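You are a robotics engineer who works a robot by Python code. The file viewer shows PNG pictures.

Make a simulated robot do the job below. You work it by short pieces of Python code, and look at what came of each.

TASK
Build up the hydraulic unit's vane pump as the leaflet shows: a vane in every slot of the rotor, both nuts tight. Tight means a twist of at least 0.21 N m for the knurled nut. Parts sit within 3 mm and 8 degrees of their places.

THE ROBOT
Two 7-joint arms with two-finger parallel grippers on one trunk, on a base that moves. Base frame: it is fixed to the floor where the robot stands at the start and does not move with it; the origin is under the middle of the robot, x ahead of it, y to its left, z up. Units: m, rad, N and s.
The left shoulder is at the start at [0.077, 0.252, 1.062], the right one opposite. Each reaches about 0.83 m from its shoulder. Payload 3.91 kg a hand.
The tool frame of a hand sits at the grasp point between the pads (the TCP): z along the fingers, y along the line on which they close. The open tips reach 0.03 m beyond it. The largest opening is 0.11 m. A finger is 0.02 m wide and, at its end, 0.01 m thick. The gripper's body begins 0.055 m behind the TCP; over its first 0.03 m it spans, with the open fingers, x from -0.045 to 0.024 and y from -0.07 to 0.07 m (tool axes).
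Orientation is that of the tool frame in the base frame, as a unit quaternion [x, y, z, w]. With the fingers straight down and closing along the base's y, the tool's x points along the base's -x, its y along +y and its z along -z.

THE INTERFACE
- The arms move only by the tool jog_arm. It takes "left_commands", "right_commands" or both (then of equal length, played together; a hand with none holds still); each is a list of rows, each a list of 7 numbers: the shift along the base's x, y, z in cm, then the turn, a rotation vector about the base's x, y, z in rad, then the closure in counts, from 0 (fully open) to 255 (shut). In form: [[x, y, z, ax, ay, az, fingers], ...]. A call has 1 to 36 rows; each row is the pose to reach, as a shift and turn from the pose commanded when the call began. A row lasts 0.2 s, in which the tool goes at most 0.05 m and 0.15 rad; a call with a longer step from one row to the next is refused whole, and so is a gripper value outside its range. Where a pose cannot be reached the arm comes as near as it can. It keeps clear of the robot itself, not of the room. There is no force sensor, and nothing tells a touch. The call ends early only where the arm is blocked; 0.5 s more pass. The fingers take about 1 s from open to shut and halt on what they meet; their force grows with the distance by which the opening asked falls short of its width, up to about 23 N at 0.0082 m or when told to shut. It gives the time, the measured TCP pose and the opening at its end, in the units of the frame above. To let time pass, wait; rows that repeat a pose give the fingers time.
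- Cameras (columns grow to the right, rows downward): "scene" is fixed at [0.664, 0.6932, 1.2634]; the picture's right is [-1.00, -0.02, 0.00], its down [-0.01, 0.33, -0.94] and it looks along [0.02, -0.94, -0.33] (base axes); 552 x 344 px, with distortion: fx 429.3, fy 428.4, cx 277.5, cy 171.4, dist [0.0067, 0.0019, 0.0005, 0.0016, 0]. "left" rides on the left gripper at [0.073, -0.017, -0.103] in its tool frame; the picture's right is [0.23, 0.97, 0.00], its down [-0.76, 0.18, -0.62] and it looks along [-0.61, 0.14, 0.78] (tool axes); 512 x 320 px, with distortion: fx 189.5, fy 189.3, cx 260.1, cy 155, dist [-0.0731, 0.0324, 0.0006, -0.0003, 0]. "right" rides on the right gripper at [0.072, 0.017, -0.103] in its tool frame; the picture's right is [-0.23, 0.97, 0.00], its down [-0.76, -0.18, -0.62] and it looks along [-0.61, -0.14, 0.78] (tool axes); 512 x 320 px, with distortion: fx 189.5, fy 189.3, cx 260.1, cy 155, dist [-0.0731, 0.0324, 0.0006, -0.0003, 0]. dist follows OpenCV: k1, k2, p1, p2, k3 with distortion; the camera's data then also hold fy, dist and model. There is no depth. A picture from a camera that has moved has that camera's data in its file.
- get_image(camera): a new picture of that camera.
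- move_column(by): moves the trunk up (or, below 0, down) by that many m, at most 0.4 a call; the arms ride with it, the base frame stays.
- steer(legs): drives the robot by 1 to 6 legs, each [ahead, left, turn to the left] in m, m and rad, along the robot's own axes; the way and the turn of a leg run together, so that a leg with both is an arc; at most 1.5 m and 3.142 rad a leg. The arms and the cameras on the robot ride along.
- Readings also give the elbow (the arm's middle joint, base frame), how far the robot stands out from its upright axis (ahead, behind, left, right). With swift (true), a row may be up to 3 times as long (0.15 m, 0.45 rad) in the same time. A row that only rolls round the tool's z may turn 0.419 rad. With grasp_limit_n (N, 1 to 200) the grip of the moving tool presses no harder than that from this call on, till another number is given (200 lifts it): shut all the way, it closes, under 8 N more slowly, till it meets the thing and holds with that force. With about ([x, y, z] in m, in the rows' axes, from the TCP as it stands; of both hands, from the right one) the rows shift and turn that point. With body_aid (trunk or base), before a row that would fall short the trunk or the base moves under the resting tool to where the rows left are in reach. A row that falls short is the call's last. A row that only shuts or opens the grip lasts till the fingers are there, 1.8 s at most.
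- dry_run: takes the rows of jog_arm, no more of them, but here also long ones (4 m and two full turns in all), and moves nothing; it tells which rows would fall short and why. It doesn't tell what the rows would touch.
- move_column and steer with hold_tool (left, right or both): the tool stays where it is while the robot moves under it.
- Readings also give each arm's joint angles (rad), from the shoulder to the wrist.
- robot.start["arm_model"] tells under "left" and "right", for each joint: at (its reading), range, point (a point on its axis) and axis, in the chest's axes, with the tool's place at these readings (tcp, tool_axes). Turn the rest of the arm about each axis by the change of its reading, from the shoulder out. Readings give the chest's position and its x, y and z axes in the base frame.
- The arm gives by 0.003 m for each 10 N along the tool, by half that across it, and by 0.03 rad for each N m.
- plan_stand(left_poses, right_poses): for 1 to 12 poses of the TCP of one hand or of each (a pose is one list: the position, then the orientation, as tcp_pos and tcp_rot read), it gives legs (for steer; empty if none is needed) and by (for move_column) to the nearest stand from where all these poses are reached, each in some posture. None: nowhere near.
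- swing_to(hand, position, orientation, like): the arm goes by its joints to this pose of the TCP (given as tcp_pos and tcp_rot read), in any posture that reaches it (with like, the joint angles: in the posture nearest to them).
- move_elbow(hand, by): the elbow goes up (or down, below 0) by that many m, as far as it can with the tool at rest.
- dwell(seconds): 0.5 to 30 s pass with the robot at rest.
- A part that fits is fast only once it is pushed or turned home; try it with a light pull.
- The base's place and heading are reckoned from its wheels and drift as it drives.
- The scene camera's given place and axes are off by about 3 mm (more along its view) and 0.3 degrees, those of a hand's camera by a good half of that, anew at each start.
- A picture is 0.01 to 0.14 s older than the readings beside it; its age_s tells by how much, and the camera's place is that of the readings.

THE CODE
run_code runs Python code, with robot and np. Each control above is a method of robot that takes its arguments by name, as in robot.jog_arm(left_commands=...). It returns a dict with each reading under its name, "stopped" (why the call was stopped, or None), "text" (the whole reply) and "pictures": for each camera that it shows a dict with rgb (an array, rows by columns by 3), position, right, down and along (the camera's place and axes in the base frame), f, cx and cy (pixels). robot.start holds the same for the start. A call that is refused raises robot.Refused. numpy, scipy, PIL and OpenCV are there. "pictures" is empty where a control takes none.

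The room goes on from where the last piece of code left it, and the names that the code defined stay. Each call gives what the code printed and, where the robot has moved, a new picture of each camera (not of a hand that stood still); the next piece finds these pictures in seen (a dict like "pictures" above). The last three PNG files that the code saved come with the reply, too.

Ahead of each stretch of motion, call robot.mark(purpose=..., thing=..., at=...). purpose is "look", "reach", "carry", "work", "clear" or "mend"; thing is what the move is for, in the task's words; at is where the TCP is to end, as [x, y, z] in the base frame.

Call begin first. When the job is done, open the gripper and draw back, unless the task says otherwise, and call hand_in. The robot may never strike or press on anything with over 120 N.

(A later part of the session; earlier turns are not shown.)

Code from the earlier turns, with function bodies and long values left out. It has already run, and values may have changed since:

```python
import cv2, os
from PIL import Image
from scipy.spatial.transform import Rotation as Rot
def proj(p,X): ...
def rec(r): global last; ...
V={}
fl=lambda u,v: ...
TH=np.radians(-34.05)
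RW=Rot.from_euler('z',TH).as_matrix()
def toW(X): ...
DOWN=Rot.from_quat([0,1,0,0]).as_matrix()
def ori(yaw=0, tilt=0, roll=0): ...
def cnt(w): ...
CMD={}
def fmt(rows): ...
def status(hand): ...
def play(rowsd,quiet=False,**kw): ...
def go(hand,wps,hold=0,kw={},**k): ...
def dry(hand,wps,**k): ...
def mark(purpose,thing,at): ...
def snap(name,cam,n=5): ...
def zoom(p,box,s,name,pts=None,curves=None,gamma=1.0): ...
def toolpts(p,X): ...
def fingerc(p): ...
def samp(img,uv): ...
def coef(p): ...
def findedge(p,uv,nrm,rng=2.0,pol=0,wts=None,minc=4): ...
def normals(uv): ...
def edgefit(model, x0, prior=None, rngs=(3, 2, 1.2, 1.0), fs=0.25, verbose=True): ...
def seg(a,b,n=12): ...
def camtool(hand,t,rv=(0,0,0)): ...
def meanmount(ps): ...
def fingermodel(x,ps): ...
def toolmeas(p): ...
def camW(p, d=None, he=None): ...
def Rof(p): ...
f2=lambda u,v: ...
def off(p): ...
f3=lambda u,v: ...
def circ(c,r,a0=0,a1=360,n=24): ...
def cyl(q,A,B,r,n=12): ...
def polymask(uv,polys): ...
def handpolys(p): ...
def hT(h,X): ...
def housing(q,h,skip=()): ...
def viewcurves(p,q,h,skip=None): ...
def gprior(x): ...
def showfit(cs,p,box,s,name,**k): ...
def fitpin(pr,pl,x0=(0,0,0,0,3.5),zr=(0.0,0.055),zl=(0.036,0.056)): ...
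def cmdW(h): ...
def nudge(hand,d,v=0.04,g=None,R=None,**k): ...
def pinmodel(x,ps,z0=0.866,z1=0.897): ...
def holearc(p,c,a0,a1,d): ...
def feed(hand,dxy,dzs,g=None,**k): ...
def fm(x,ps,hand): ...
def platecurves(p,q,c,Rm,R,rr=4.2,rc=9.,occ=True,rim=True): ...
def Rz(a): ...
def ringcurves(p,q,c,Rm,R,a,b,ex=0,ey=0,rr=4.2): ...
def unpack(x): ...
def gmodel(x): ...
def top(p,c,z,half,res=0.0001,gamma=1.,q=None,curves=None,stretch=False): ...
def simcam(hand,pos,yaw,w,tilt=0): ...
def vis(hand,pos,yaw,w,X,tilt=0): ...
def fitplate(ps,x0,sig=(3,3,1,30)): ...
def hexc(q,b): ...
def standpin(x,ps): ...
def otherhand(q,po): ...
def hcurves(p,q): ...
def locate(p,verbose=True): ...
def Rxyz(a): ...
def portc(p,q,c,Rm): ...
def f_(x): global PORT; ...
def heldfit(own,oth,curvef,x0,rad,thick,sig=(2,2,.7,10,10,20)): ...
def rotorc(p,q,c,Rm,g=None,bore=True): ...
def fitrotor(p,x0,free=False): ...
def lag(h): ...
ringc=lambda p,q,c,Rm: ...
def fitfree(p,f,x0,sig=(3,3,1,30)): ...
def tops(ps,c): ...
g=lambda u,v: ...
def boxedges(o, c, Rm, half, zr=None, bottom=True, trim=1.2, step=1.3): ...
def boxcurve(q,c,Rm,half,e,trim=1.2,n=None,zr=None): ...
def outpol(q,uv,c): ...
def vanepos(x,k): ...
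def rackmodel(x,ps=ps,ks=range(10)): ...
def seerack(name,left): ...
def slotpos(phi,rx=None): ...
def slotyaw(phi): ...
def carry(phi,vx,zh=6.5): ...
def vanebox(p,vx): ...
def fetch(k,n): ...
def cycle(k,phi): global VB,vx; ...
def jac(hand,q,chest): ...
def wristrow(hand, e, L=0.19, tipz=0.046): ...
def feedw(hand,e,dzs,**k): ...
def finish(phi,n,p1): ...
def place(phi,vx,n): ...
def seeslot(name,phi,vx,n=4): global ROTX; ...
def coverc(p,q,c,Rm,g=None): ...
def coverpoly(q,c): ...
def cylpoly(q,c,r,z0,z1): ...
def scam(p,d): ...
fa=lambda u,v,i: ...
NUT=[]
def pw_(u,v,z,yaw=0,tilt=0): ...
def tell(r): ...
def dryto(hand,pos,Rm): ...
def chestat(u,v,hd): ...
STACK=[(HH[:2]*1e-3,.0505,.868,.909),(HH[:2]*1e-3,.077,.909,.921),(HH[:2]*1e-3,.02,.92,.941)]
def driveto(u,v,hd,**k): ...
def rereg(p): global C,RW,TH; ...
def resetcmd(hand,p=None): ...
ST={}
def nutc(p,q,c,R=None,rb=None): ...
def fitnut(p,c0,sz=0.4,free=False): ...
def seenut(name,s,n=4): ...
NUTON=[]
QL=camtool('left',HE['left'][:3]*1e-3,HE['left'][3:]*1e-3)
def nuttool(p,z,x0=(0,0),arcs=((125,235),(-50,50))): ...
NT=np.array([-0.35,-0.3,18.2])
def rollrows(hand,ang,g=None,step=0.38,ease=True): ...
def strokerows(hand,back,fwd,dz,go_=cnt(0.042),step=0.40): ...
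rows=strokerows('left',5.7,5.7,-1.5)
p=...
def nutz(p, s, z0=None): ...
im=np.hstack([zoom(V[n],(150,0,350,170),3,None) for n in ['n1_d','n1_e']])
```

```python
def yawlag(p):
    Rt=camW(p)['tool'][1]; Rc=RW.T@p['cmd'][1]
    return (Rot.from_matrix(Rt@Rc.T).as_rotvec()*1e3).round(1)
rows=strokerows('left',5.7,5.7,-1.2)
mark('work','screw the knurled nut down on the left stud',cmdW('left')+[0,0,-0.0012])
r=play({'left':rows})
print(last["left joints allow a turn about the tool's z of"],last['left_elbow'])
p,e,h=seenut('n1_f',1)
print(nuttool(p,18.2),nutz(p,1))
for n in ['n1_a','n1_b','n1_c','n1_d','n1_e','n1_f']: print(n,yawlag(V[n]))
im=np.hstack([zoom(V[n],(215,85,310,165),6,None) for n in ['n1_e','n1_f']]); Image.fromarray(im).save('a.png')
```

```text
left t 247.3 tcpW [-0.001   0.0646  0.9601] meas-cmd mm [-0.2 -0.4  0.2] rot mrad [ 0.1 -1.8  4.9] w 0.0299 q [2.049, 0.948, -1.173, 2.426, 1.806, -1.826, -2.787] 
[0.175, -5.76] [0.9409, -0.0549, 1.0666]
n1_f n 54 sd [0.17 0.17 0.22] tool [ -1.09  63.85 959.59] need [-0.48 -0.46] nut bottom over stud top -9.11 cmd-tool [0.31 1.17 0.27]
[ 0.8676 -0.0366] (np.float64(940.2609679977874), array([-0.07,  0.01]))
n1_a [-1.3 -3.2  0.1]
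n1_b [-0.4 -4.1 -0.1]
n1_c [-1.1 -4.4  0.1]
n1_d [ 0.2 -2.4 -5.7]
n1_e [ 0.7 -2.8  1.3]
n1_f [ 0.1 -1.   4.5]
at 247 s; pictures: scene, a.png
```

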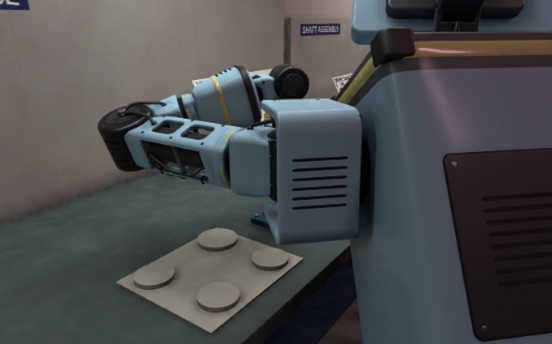

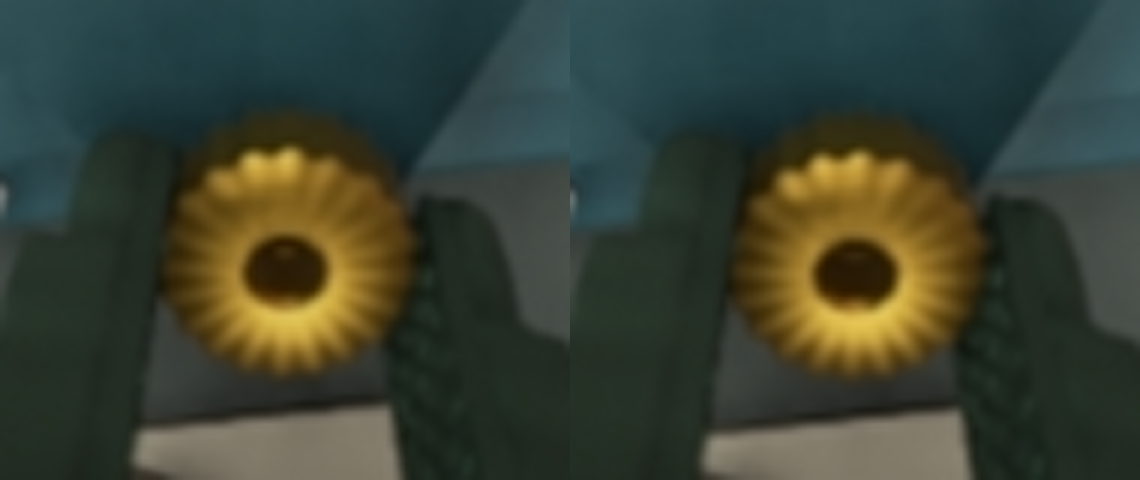

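```python
from scipy.ndimage import map_coordinates
def ring(p,x=None,z=18.2,rs=(11.5,12.5,13.5,14.5),N=360):
    x=nuttool(p,z) if x is None else x
    th=np.arange(N)*2*np.pi/N; g=p['rgbf'][...,0]*0.6+p['rgbf'][...,1]*0.4; out=[]
    for r_ in rs:
        uv=proj(QL,np.c_[x[0]+r_*np.cos(th),x[1]+r_*np.sin(th),np.full(N,z)]*1e-3)
        out.append(np.log(map_coordinates(g,[uv[:,1],uv[:,0]],order=3)+5))
    return th,np.mean(out,0)
def spec(p):
    th,s=ring(p); return np.fft.rfft(s)/len(s)
for n in ['n1_a','n1_b','n1_c','n1_d','n1_e','n1_f']:
    F=spec(V[n]); k=np.argmax(abs(F[14:32]))+14
    print(n,k,(abs(F[16:28])*1e3).round(0),'phase deg of nut',np.round(-np.degrees(np.angle(F[k]))/k,2))
```

```text
n1_a 18 [ 1.  8. 23. 18. 22.  1. 11.  4.  3.  2.  1.  2.] phase deg of nut -7.75
n1_b 20 [ 2.  5. 16. 15. 24.  4. 12.  5.  2.  1.  1.  1.] phase deg of nut 8.48
n1_c 20 [ 2.  7. 14. 14. 24.  2. 13.  5.  2.  1.  1.  1.] phase deg of nut 8.51
n1_d 20 [ 6.  3.  6. 25. 35. 25. 15.  3.  4.  1.  0.  1.] phase deg of nut 7.11
n1_e 20 [ 5.  3.  7. 25. 31. 26. 16.  7.  3.  1.  1.  1.] phase deg of nut 6.94
n1_f 20 [ 7.  4.  6. 27. 31. 25. 16.  6.  3.  3.  0.  0.] phase deg of nut 6.58
at 247 s; pictures: none, as the robot has not moved
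```

```python
def phase(p): F=spec(p); return round(float(-np.degrees(np.angle(F[20]))/20),2)
rows=strokerows('left',5.7,2.2,-0.4)
mark('work','tighten the knurled nut on the left stud',cmdW('left')+[0,0,-0.0004])
r=play({'left':rows})
print(last["left joints allow a turn about the tool's z of"],last['left_elbow'])
p=snap('n1_g','left',4)
print(nuttool(p,18.2),phase(p))
im=np.hstack([zoom(V[n],(215,85,310,165),6,None) for n in ['n1_f','n1_g']]); Image.fromarray(im).save('a.png')
```

```text
left t 253.5 tcpW [-0.0012  0.063   0.9576] meas-cmd mm [-0.4 -2.  -1.9] rot mrad [-3.9 -3.7  2. ] w 0.0299 q [2.26, 0.977, -1.398, 2.426, 1.834, -1.698, 0.681] 
[3.665, -2.269] [0.9448, -0.0454, 1.1034]
[-0.1015 -0.2869] 8.24
at 253 s; pictures: scene, left, a.png
```

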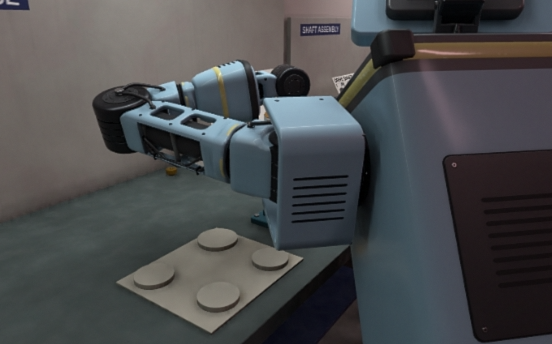

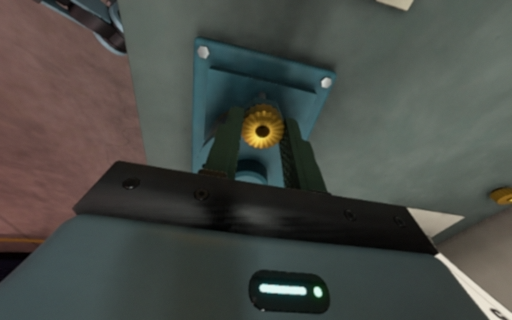

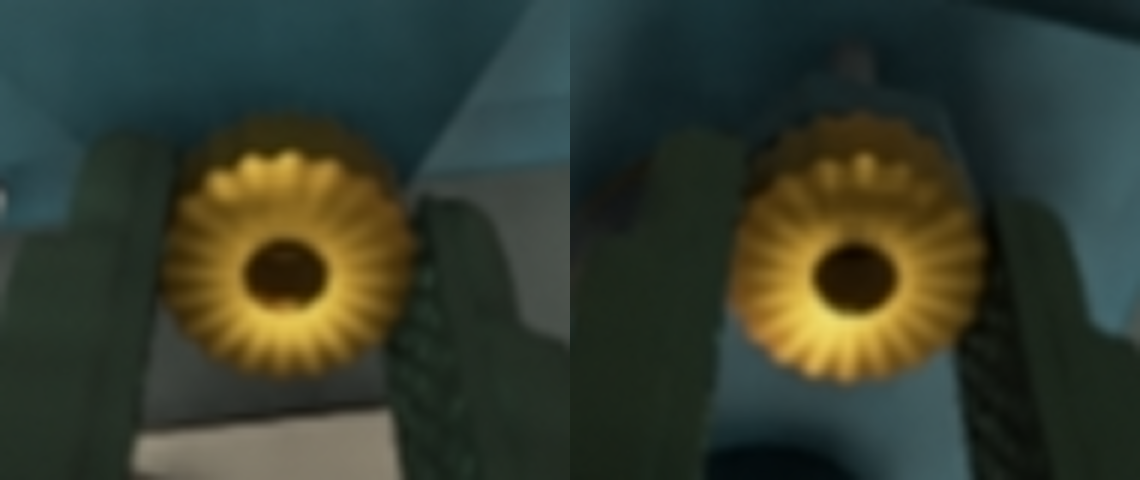

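```python
def fwdrows(hand,ang,dz,step=0.38):
    f=rollrows(hand,ang,255,step)
    for x in f: x[2]=dz*1e-3*np.linalg.norm(x[3:6])/ang
    return f
mark('work','tighten the knurled nut on the left stud',cmdW('left')+[0,0,-0.0004])
r=play({'left':fwdrows('left',3.5,-0.4)})
print(last["left joints allow a turn about the tool's z of"],last['left_elbow'])
p,e,h=seenut('n1_h',1)
print(nuttool(p,18.2),nutz(p,1),phase(p),yawlag(p))
im=np.hstack([zoom(V[n],(215,85,310,165),6,None) for n in ['n1_f','n1_h']]); Image.fromarray(im).save('a.png')
```

```text
left t 256.0 tcpW [-0.0012  0.0643  0.9577] meas-cmd mm [-0.4 -0.7 -1.4] rot mrad [ 2.9 -1.4 -1.4] w 0.0299 q [2.044, 0.944, -1.168, 2.426, 1.803, -1.829, -2.793] 
[0.175, -5.76] [0.9388, -0.0553, 1.0629]
n1_h n 53 sd [0.11 0.12 0.14] tool [ -1.19  63.64 957.9 ] need [-0.43 -0.32] nut bottom over stud top -10.80 cmd-tool [0.42 1.38 1.16]
[0.2984 0.032 ] (np.float64(939.2152402004165), array([-0.05,  0.01])) 6.92 [ 2.  -2.1 -2.3]
at 256 s; pictures: scene, left, a.png
```

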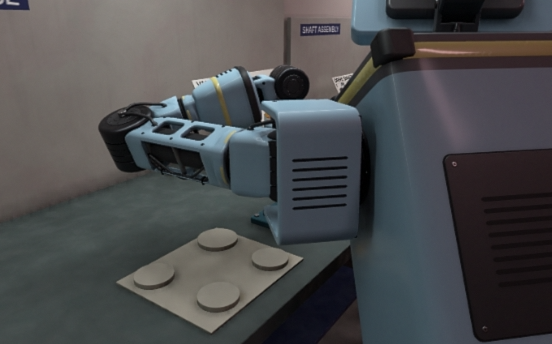

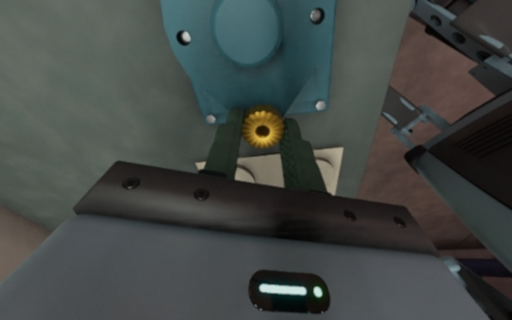

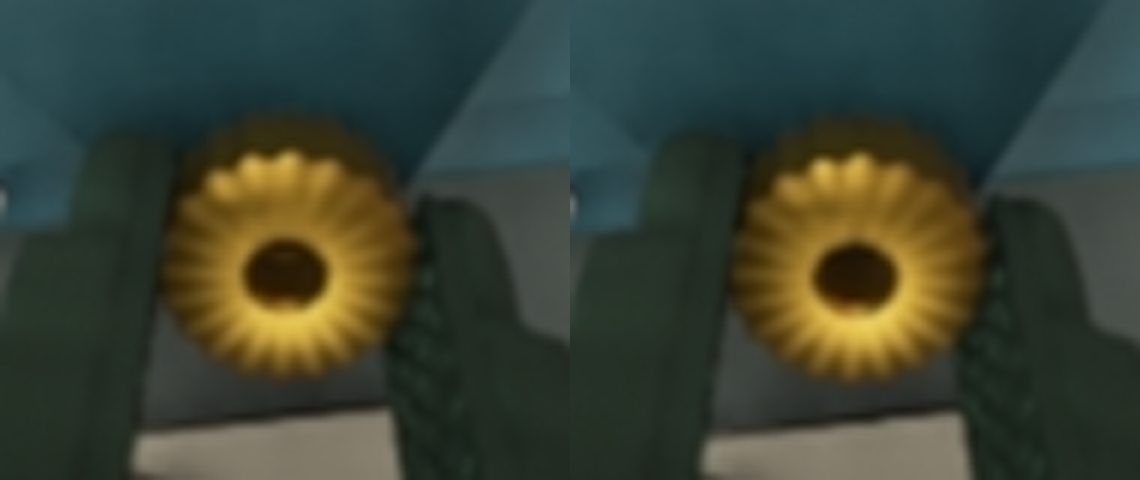

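```python
rows=strokerows('left',5.7,3.6,-0.7)
mark('work','tighten the knurled nut on the left stud',cmdW('left')+[0,0,-0.0007])
r=play({'left':rows})
print(last["left joints allow a turn about the tool's z of"],last['left_elbow'])
p=snap('n1_i','left',4)
print(nuttool(p,18.2),phase(p))
im=np.hstack([zoom(V[n],(215,85,310,165),6,None) for n in ['n1_h','n1_i']]); Image.fromarray(im).save('a.png')
```

```text
left t 262.8 tcpW [-0.0023  0.063   0.958 ] meas-cmd mm [-1.6 -2.  -0.4] rot mrad [-6.2  1.8  7.9] w 0.03 q [2.157, 0.974, -1.309, 2.431, 1.808, -1.737, -0.703] 
[2.269, -3.665] [0.9445, -0.0444, 1.0871]
[0.1839 0.5647] 6.52
at 263 s; pictures: scene, left, a.png
```

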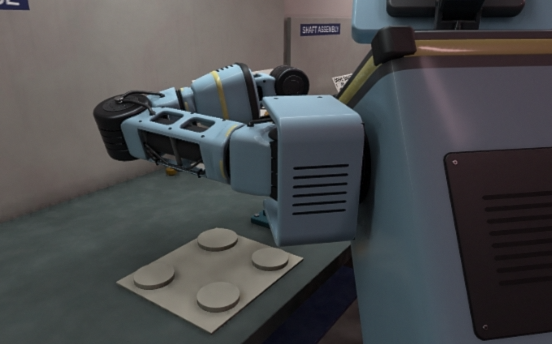

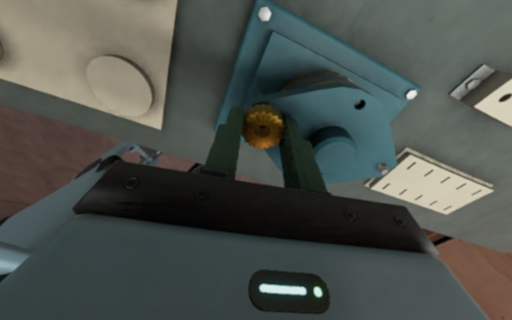

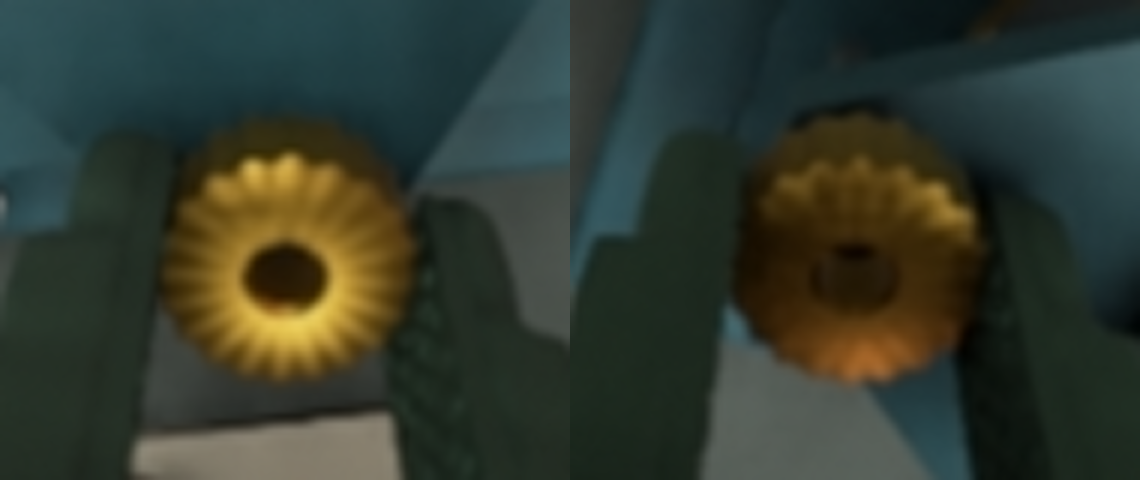

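```python
mark('work','tighten the knurled nut on the left stud',cmdW('left'))
r=play({'left':fwdrows('left',2.1,-0.1,step=0.27)})
print(last["left joints allow a turn about the tool's z of"],last['left_elbow'])
p,e,h=seenut('n1_j',1)
print(nuttool(p,18.2),nutz(p,1),phase(p),yawlag(p))
im=np.hstack([zoom(V[n],(215,85,310,165),6,None) for n in ['n1_h','n1_j']]); Image.fromarray(im).save('a.png')
```

```text
left t 265.0 tcpW [-0.0018  0.0639  0.9564] meas-cmd mm [-1.  -1.1 -1.9] rot mrad [-1.5 -0.5  3. ] w 0.0311 q [2.04, 0.955, -1.182, 2.429, 1.792, -1.813, -2.794] 
[0.175, -5.76] [0.9429, -0.052, 1.0668]
n1_j n 51 sd [0.12 0.13 0.16] tool [ -1.21  63.72 957.45] need [-0.31 -0.23] nut bottom over stud top -11.25 cmd-tool [0.44 1.3  0.81]
[ 0.519  -0.1007] (np.float64(938.3293540528327), array([-0.05,  0.  ])) -3.84 [-2.5  0.2  3.2]
at 265 s; pictures: scene, left, a.png
```

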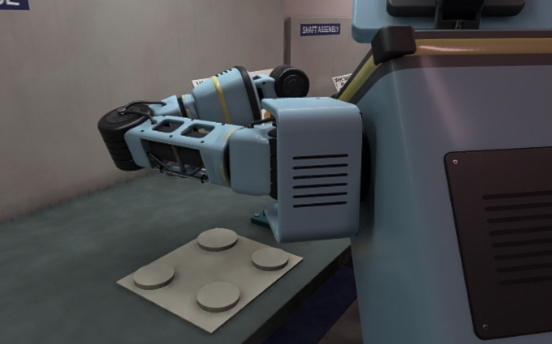

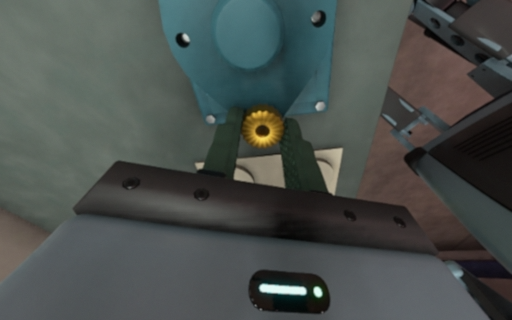

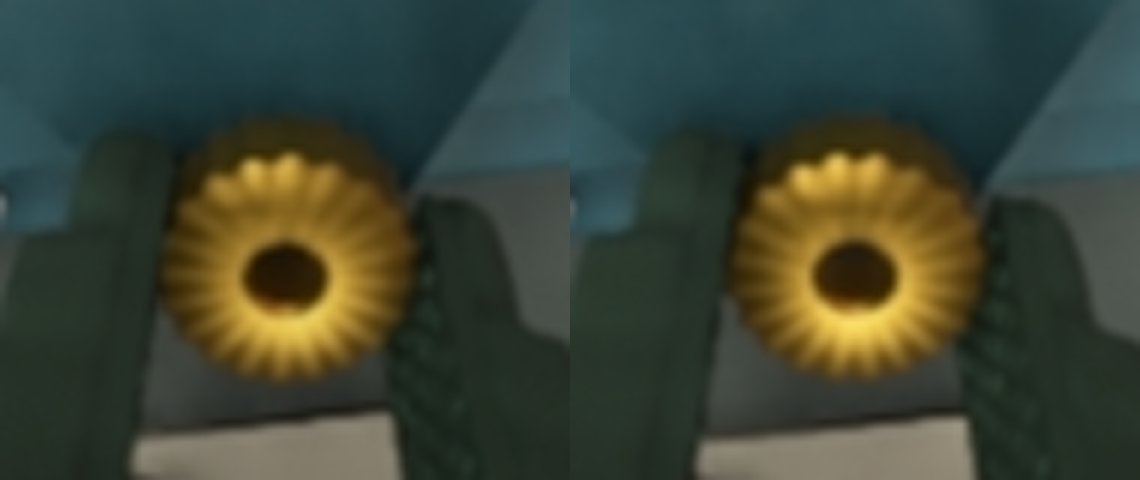

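```python
mark('work','tighten the knurled nut on the left stud',cmdW('left'))
z=CMD['left'][1][:,2]
rows=[np.r_[0,0,0,0,0,0,cnt(0.040)]]+list(rollrows('left',-0.815,cnt(0.040),0.4))+[np.r_[0,0,0,-0.815*z,255]]
play({'left':np.array(rows)})
p0=snap('n1_k','left',4); print(phase(p0))
play({'left':np.array([np.r_[0,0,0,a*z,255] for a in (0.04,0.08)])})
p1=snap('n1_l','left',4); print(phase(p1))
im=np.hstack([zoom(V[n],(215,85,310,165),6,None) for n in ['n1_k','n1_l']]); Image.fromarray(im).save('a.png')
```

```text
left t 267.1 tcpW [-0.0022  0.0639  0.9562] meas-cmd mm [-1.4 -1.1 -2.1] rot mrad [0.5 5.5 2.8] w 0.0316 q [2.091, 0.962, -1.229, 2.426, 1.808, -1.787, -1.986] 
6.53
left t 267.8 tcpW [-0.0022  0.0637  0.9562] meas-cmd mm [-1.4 -1.4 -2.1] rot mrad [0.3 3.4 7.6] w 0.0317 q [2.084, 0.958, -1.222, 2.426, 1.806, -1.792, -2.056] 
2.56
at 268 s; pictures: scene, left, a.png
```

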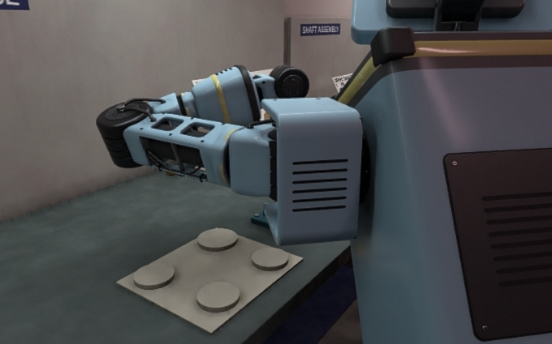

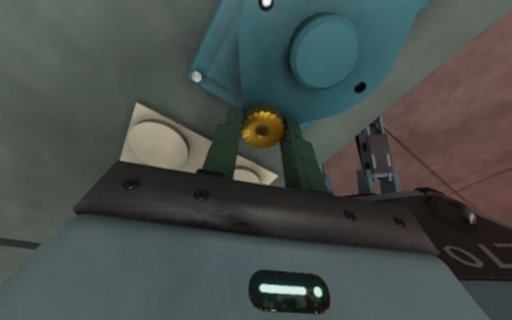

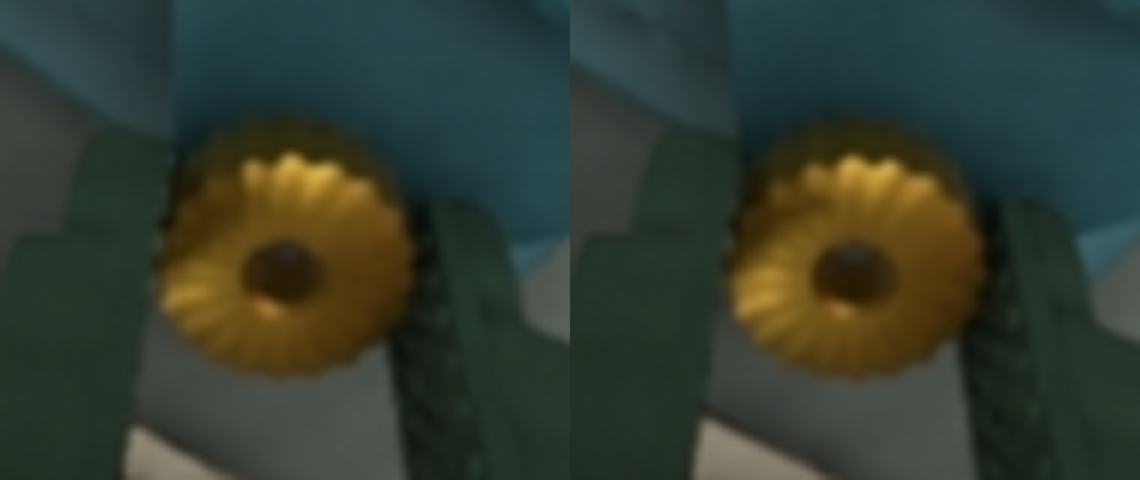

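```python
z=CMD['left'][1][:,2]
play({'left':np.array([np.r_[0,0,0,a*z,255] for a in (0.1,0.2,0.28,0.34)])})
p2=snap('n1_m','left',4); print(phase(p2))
for n in ['n1_k','n1_l','n1_m']:
    p=V[n]; q=camW(p); pos,Rt=q['tool']; c=pos*1e3+Rt@NT
    p['occ']=[cylpoly(q,*s_) for s_ in STACK]+[cylpoly(q,c*1e-3,.0165,c[2]*1e-3-.02,c[2]*1e-3)]; locate(p,False); print(n,yawlag(p),edgefit.sd.round(2))
im=np.hstack([zoom(V[n],(215,85,310,165),6,None) for n in ['n1_l','n1_m']]); Image.fromarray(im).save('a.png')
```

```text
left t 268.9 tcpW [-0.002   0.0635  0.9562] meas-cmd mm [-1.2 -1.5 -2.1] rot mrad [ 0.6  0.8 11.1] w 0.0303 q [2.054, 0.951, -1.189, 2.424, 1.801, -1.813, -2.393] 
0.53
n1_k [-0.5  4.6  1.8] [0.13 0.2  0.37 1.18 1.19 0.65]
n1_l [0.3 2.7 8.6] [0.11 0.16 0.31 0.96 0.96 0.87]
n1_m [1.4 1.1 8.7] [0.11 0.13 0.17 0.97 0.92 0.74]
at 269 s; pictures: scene, left, a.png
```

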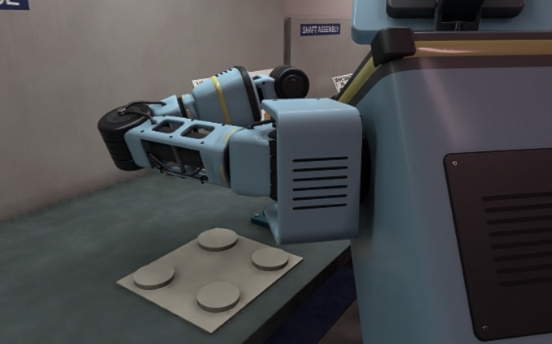

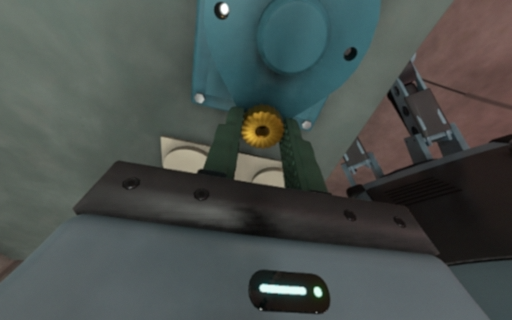

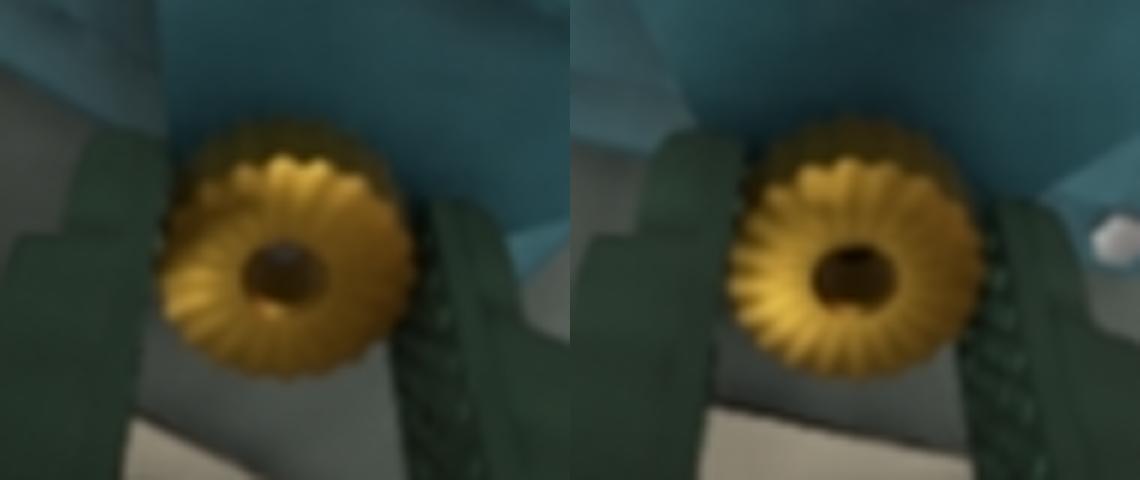

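```python
NUTON=list(NUTON)+[1]; print(NUTON,STACK)
def curyaw(h):
    Rm=RW.T@CMD[h][1]@DOWN.T; return np.degrees(np.arctan2(Rm[1,0],Rm[0,0]))
print(curyaw('left'))
def liftroll(hand,tgt,yaw,turns_sign=+1,g=cnt(0.048),n=14,lift0=0.018):
    # open, then rise and roll back (counter-clockwise) to the given yaw
    p0=cmdW(hand); ang=np.radians((yaw-curyaw(hand))%360)
    rows=[np.r_[0,0,0,0,0,0,g]]
    w=np.ones(n); w[0]=w[-1]=0.5; s=np.cumsum(w)/w.sum()
    d=np.array(tgt)-p0
    for k in s:
        kz=np.sin(k*np.pi/2); dz=d[2]*kz; kl=np.clip((dz-lift0)/(d[2]-lift0),0,1); kl=kl*kl
        rows.append(np.r_[RW@np.r_[d[:2]*kl,dz],0,0,ang*k,g])
    return np.array(rows),ang
rows,ang=liftroll('left',(-0.010,0.056,1.01),0); print(ang,np.diff(rows[:,5]).max())
print(robot.dry_run(left_commands=fmt(rows))['text'])
```

```text
[1] [(array([-0.0011, -0.0003]), 0.0505, 0.868, 0.909), (array([-0.0011, -0.0003]), 0.077, 0.909, 0.921), (array([-0.0011, -0.0003]), 0.02, 0.92, 0.941)]
92.04545835882837
4.676688997310696 0.35974530748543865
every row is in reach
at 269 s; pictures: scene
```

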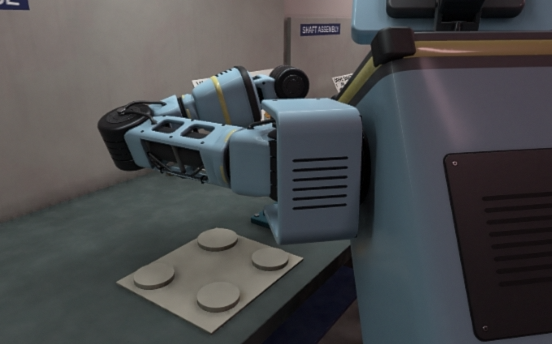

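```python
mark('clear','let go of the tight knurled nut',(-0.010,0.056,1.01))
try:
    play({'left':rows})
except robot.Refused as ex:
    print('refused',ex); play({'left':rows},swift=True)
p=snap('n1_off','left',4)
zoom(p,(130,60,400,220),4,'a.png')
```

```text
refused row 2 steps farther than a row can; nothing moved
left t 272.6 tcpW [-0.0109  0.0561  1.0097] meas-cmd mm [-0.9  0.1 -0.3] rot mrad [3.4 2.  4.1] w 0.0476 q [2.587, 0.925, -1.574, 2.358, 2.025, -1.635, 2.229]
at 273 s; pictures: scene, left, a.png
```

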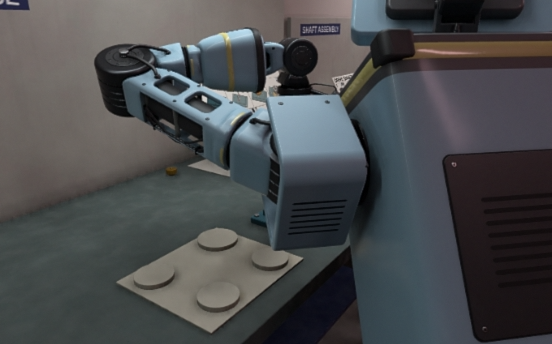

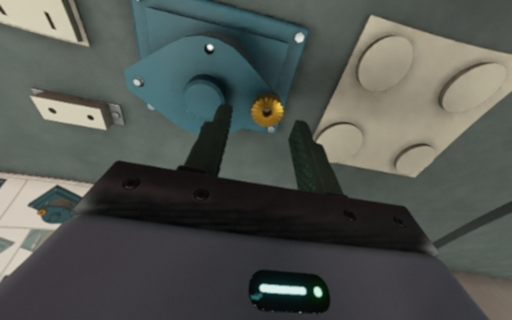

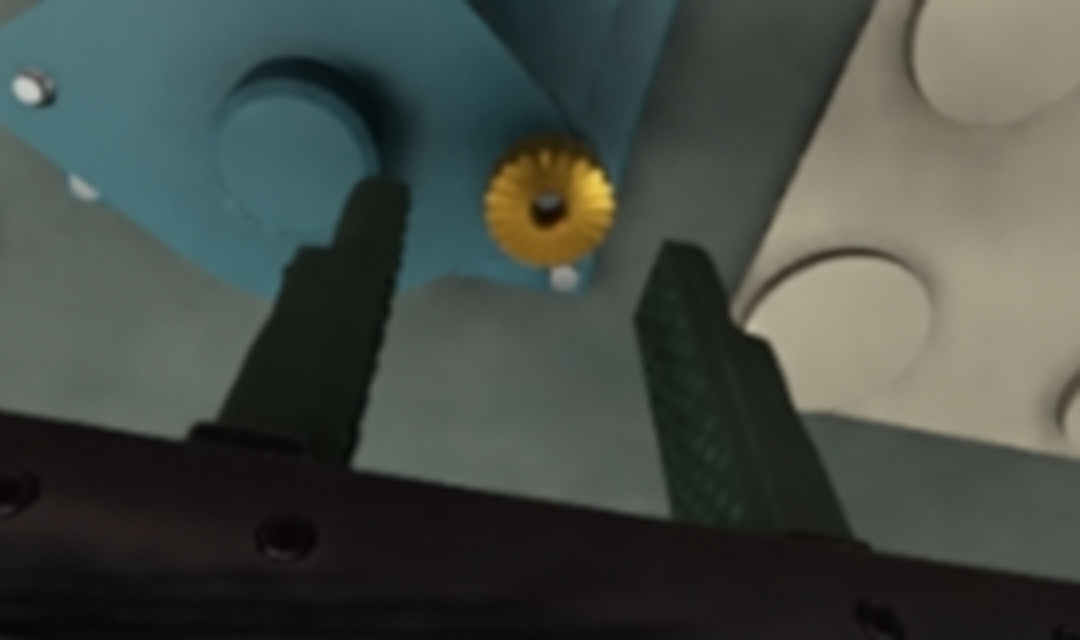

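```python
p=V['n1_off']; q=camW(p)
NUT1=(np.r_[ST[1][:2]]*1e-3,.0165,.920,.9405)
p['occ']=[cylpoly(q,*s_) for s_ in STACK+[NUT1]]; locate(p)
x,m,rel=fitnut(p,[ST[1][0],ST[1][1],940.4],sz=2)
print(NUT)
dryto('left',(0.4577,-0.0174,0.877),ori(0))
```

```text
n 109 of 210 med err px 0.098 rms 0.233
n1_off d [-1.05 -0.34  0.07 -0.66  1.05 -1.64] tool [ -11.27   55.53 1010.15] cmd-tool [ 1.27  0.47 -0.15] sd [0.1  0.12 0.1 ]
n 69 of 100 med err px 0.13 rms 0.229
[ -1.75  63.25 939.54  15.65   4.63] rel [  9.52   7.72 -70.6 ] in tool [-9.36  7.37 70.66]
[array([ 0.3904, -0.017 ,  0.8582]), array([ 0.4577, -0.0174,  0.8587])]
at 273 s; pictures: scene
```

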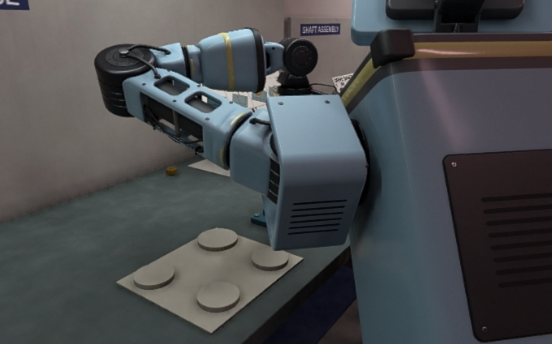

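```python
print(dryto('left',(0.4577,-0.0174,0.877),ori(0)))
print(dryto('left',(0.4577,-0.0174,0.905),ori(0)))
print(toW(np.r_[last['robot x, y, heading'][:2],0]),np.degrees(last['robot x, y, heading'][2]-TH), last['stands out'])
```

```text
left hand would fall short: row 1 (row 1: the arm is stretched; short by 0.049 m and 0.0 rad; no clear posture reaches the last pose from here; it does with the base 0.1 m ahead and 0.0 to the left; with body_aid the robot looks for a place from which the rows are in reach)
left hand would fall short: row 1 (row 1: the arm is stretched; short by 0.05 m and 0.0 rad; no clear posture reaches the last pose from here; it does with the base 0.1 m ahead and 0.0 to the left; with body_aid the robot looks for a place from which the rows are in reach)
[-0.3928  0.1584  0.    ] -44.68581426119394 [0.506, 0.31, 0.563, 0.531]
at 273 s; pictures: scene
```

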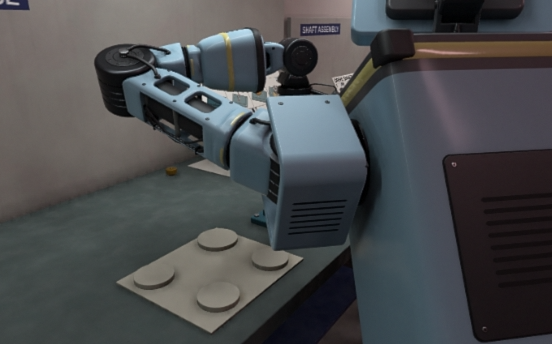

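```python
mark('reach','second knurled nut',(0.4577,-0.0174,0.877))
r=driveto(-0.348,0.101,-45)
STACK_=list(STACK); STACK=STACK+[NUT1]
p=snap('A2','left',4); rereg(p); resetcmd('left',p); resetcmd('right')
status('left'); status('right')
print(toW(np.r_[last['robot x, y, heading'][:2],0]),np.degrees(last['robot x, y, heading'][2]-TH))
print(dryto('left',(0.4577,-0.0174,0.877),ori(0)))
print(dryto('left',(0.4577,-0.0174,0.905),ori(0)))
```

```text
leg [ 0.0723 -0.0091] -0.005483575604976698
stopped None robot [-0.3511  0.0972  0.    ] -44.914997379246266
n 109 of 258 med err px 0.14 rms 0.284
n 105 of 258 med err px 0.142 rms 0.218
drift [-0.71 -0.43 -0.32  0.05  0.51  1.2 ]
n 104 of 258 med err px 0.146 rms 0.219
A2 d [-0.    0.01 -0.33  0.04  0.5   0.01] tool [  32.84   -3.99 1008.45] cmd-tool [-43.63  59.51   1.55] sd [0.18 0.19 0.12]
left t 273.9 tcpW [ 0.0331 -0.0046  1.0086] meas-cmd mm [-0.9 -1.1 -0.5] rot mrad [-0.4  0.6 -1.3] w 0.0476 q [2.585, 0.925, -1.576, 2.36, 2.021, -1.634, 2.225] 
right t 273.9 tcpW [-0.1617 -0.3652  0.9986] meas-cmd mm [0. 0. 0.] rot mrad [0. 0. 0.] w 0.0541 q [2.316, 0.775, -1.431, 1.963, -1.337, 1.77, -2.224] 
[-0.3519  0.0963  0.    ] -44.84629568789747
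every row is in reach
every row is in reach
at 274 s; pictures: scene, right, left
```

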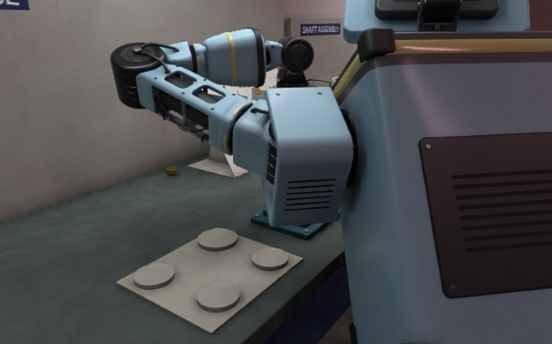

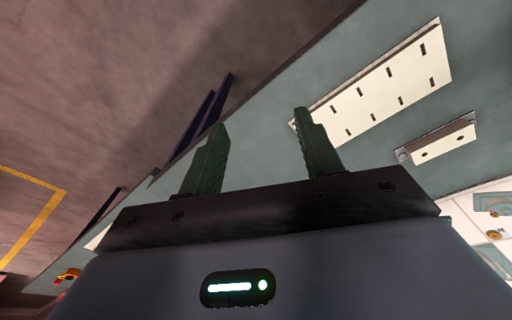

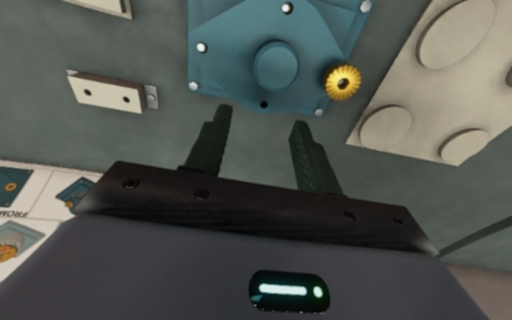

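```python
wps=[((0.25,-0.008,0.968),ori(0),cnt(0.048),0.2),((0.41,-0.0165,0.922),None,None,0.16),((0.449,-0.0165,0.905),None,None,0.08)]
dry('left',wps,acc=0.5)
mark('reach','second knurled nut',(0.4577,-0.0174,0.877))
go('left',wps,acc=0.5)
print(last['stands out'],last['left_elbow'],last['chest position'])
p=snap('n2_hover','left',5)
x,m,rel=fitnut(p,NUT[1]*1e3,sz=0.6)
showfit(m(x),p,(200,60,330,170),8,'a.png')
ps=snap('n2_scene','scene',4); zoom(ps,(90,20,290,200),5,'b.png')
```

```text
16 rows: every row is in reach
left t 277.6 tcpW [ 0.4474 -0.0189  0.9039] meas-cmd mm [-1.6 -2.4 -1.1] rot mrad [-1.2  3.8  0.8] w 0.0476 q [2.218, 0.757, -1.695, 0.775, 1.663, -1.578, 0.799] 
[0.701, 0.31, 0.541, 0.531] [0.9037, -0.1812, 1.0883] [0.4039, 0.0114, 1.0803]
n 70 of 100 med err px 0.136 rms 0.347
[458.09 -18.77 858.55  15.65   4.96] rel [ 10.84  -0.78 -45.85] in tool [-10.96  -0.72  45.82]
at 278 s; pictures: scene, left, a.png, b.png
```

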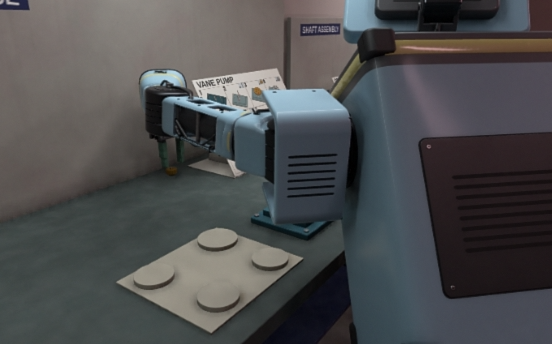

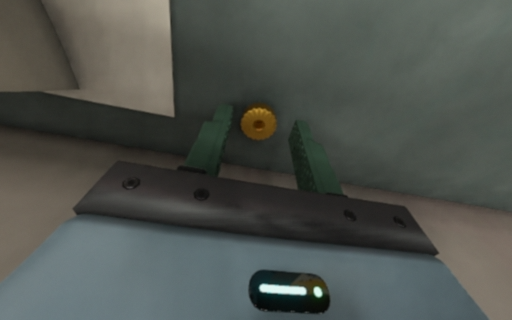

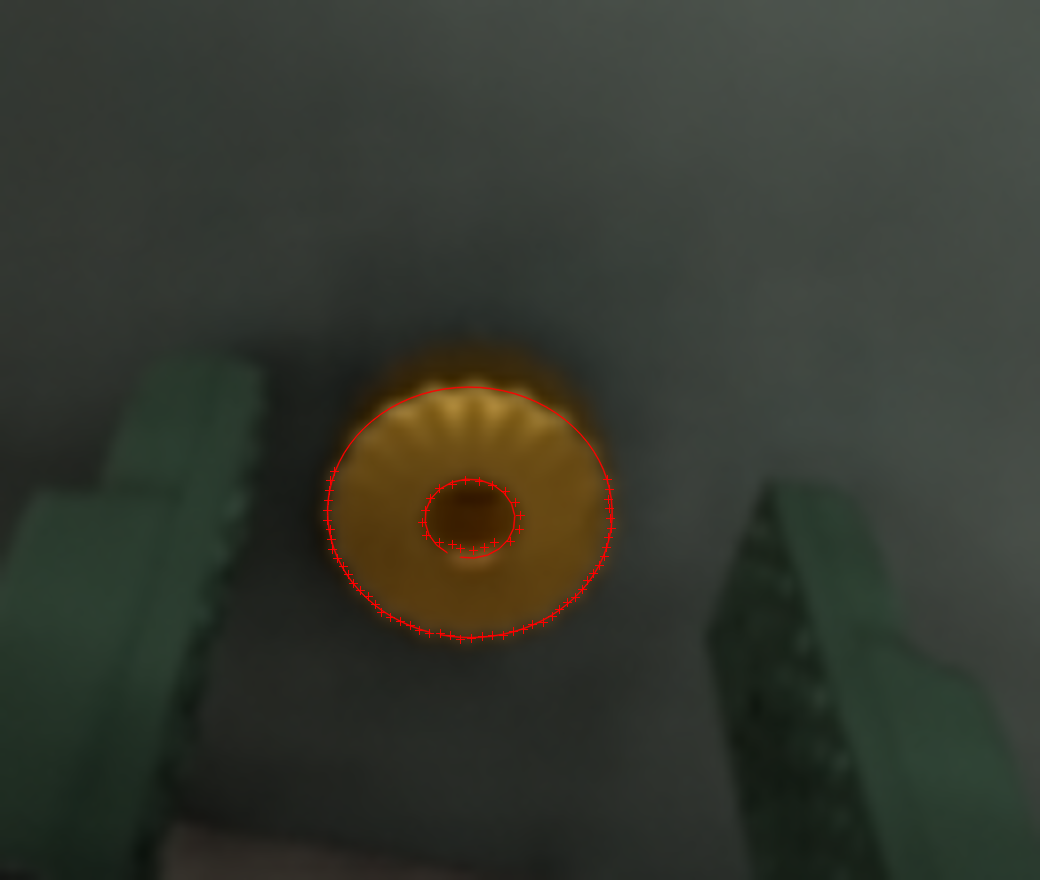

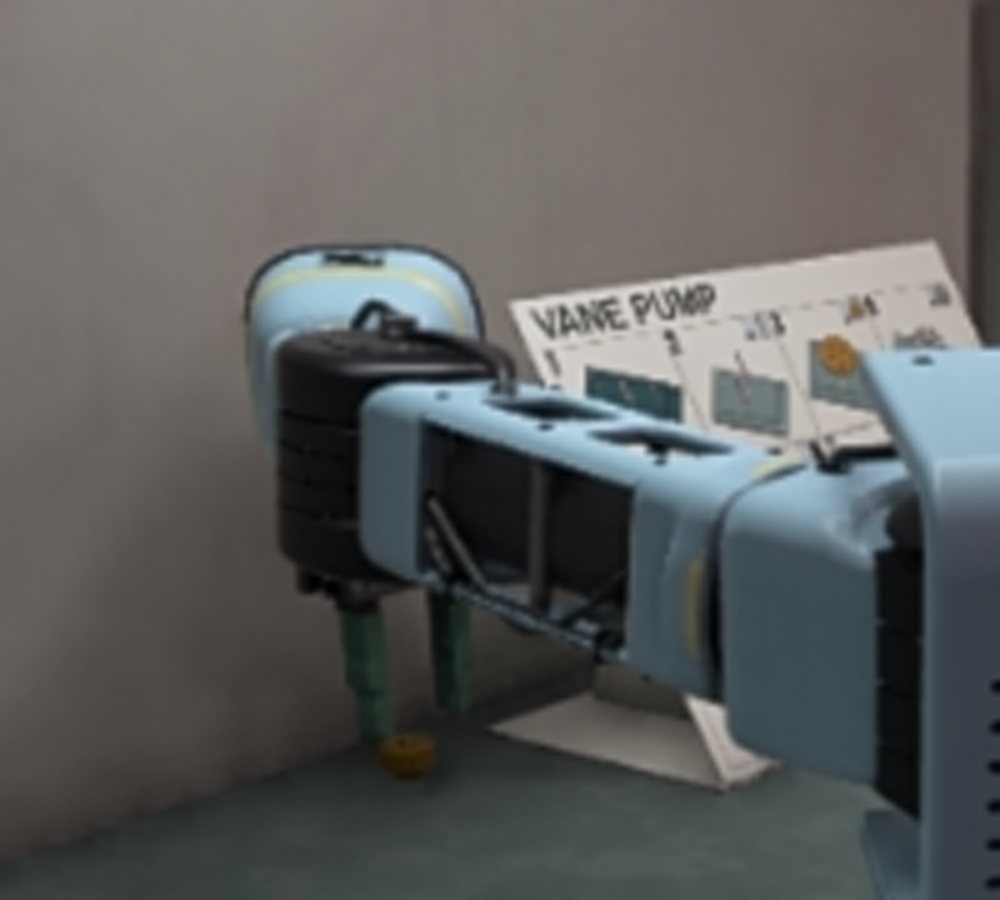

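```python
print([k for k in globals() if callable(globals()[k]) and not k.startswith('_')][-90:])
p=V['n2_hover']; q=camW(p)
def backp(q,uv,z):
    K=np.array([[q['f'],0,q['cx']],[0,q['fy'],q['cy']],[0,0,1.]])
    n=cv2.undistortPoints(np.array(uv,float).reshape(-1,1,2),K,np.array(q['dist'])).reshape(-1,2)
    d=np.c_[n,np.ones(len(n))]@q['R']; t=(z-q['position'][2])/d[:,2]
    return q['position']+d*t[:,None]
g=p['rgbf'][...,0]-p['rgbf'][...,1]
pts=[]
for cx,lo,hi in [(20,118,140),(60,122,146),(100,128,150),(140,132,156),(240,148,170),(260,150,172),(370,168,192),(420,178,200),(470,188,212)]:
    s=g[lo:hi,cx-2:cx+3].mean(1); d=np.gradient(s); k=np.argmax(d); pts.append((cx,lo+k))
print(pts); print(backp(q,pts,0.8385).round(4))
zoom(p,(0,0,512,240),2,'a.png',gamma=0.6,pts=pts)
```

```text
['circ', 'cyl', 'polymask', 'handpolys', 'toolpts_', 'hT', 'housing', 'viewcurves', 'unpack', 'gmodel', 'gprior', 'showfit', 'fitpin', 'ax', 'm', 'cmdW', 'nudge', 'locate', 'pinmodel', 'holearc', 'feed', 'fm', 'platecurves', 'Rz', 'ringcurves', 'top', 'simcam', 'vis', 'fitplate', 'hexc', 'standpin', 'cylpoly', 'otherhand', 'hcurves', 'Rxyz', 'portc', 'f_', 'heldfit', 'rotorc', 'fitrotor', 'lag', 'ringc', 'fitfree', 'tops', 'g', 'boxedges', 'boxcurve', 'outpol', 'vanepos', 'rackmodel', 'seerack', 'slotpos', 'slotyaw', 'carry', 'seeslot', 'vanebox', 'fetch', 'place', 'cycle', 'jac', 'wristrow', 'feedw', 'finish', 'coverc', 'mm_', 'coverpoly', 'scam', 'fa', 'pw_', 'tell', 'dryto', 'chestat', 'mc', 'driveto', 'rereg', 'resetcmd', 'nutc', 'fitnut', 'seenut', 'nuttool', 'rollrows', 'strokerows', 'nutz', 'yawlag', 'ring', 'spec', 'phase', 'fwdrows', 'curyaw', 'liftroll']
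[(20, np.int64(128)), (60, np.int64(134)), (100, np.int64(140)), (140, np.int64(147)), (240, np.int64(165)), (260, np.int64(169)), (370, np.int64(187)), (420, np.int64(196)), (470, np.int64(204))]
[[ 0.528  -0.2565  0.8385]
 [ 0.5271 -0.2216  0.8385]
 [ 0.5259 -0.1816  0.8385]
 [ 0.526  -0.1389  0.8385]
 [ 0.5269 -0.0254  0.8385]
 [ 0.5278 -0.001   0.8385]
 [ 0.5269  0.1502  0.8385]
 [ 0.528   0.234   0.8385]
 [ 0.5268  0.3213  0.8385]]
at 278 s; pictures: a.png
```

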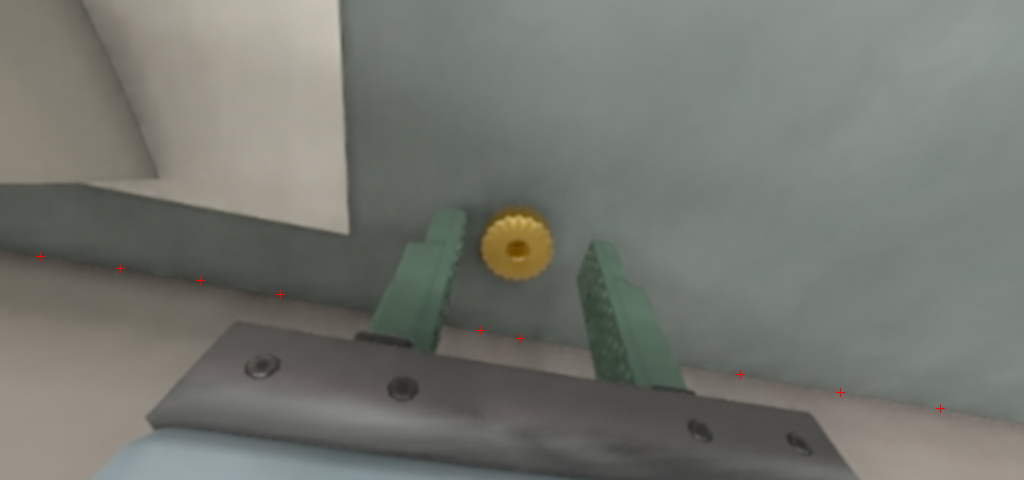

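```python
c=cmdW('left'); d=np.array([rel[0],rel[1],rel[2]+18.4])*1e-3
go('left',[(c+[d[0],d[1],-0.012],None,None),(c+d,None,None)],v=0.05,acc=0.3)
print(last['stands out'])
p=snap('n2_pre','left',5)
x,m,rel2=fitnut(p,x[:3],sz=0.4)
print(nuttool(p,-rel2[2]),phase(p))
showfit(m(x),p,(200,60,330,170),8,'a.png')
```

```text
left t 278.9 tcpW [ 0.458  -0.019   0.8763] meas-cmd mm [-1.9 -1.7 -1.3] rot mrad [-0.6  1.9  0.8] w 0.0476 q [2.161, 0.709, -1.682, 0.656, 1.66, -1.538, 0.733] 
[0.71, 0.31, 0.549, 0.531]
n 70 of 100 med err px 0.212 rms 0.411
[457.92 -18.55 858.27  15.63   5.09] rel [ -0.48  -0.08 -18.41] in tool [ 0.45 -0.08 18.41]
[ 0.4254 -0.0289] -2.22
at 279 s; pictures: scene, left, a.png
```

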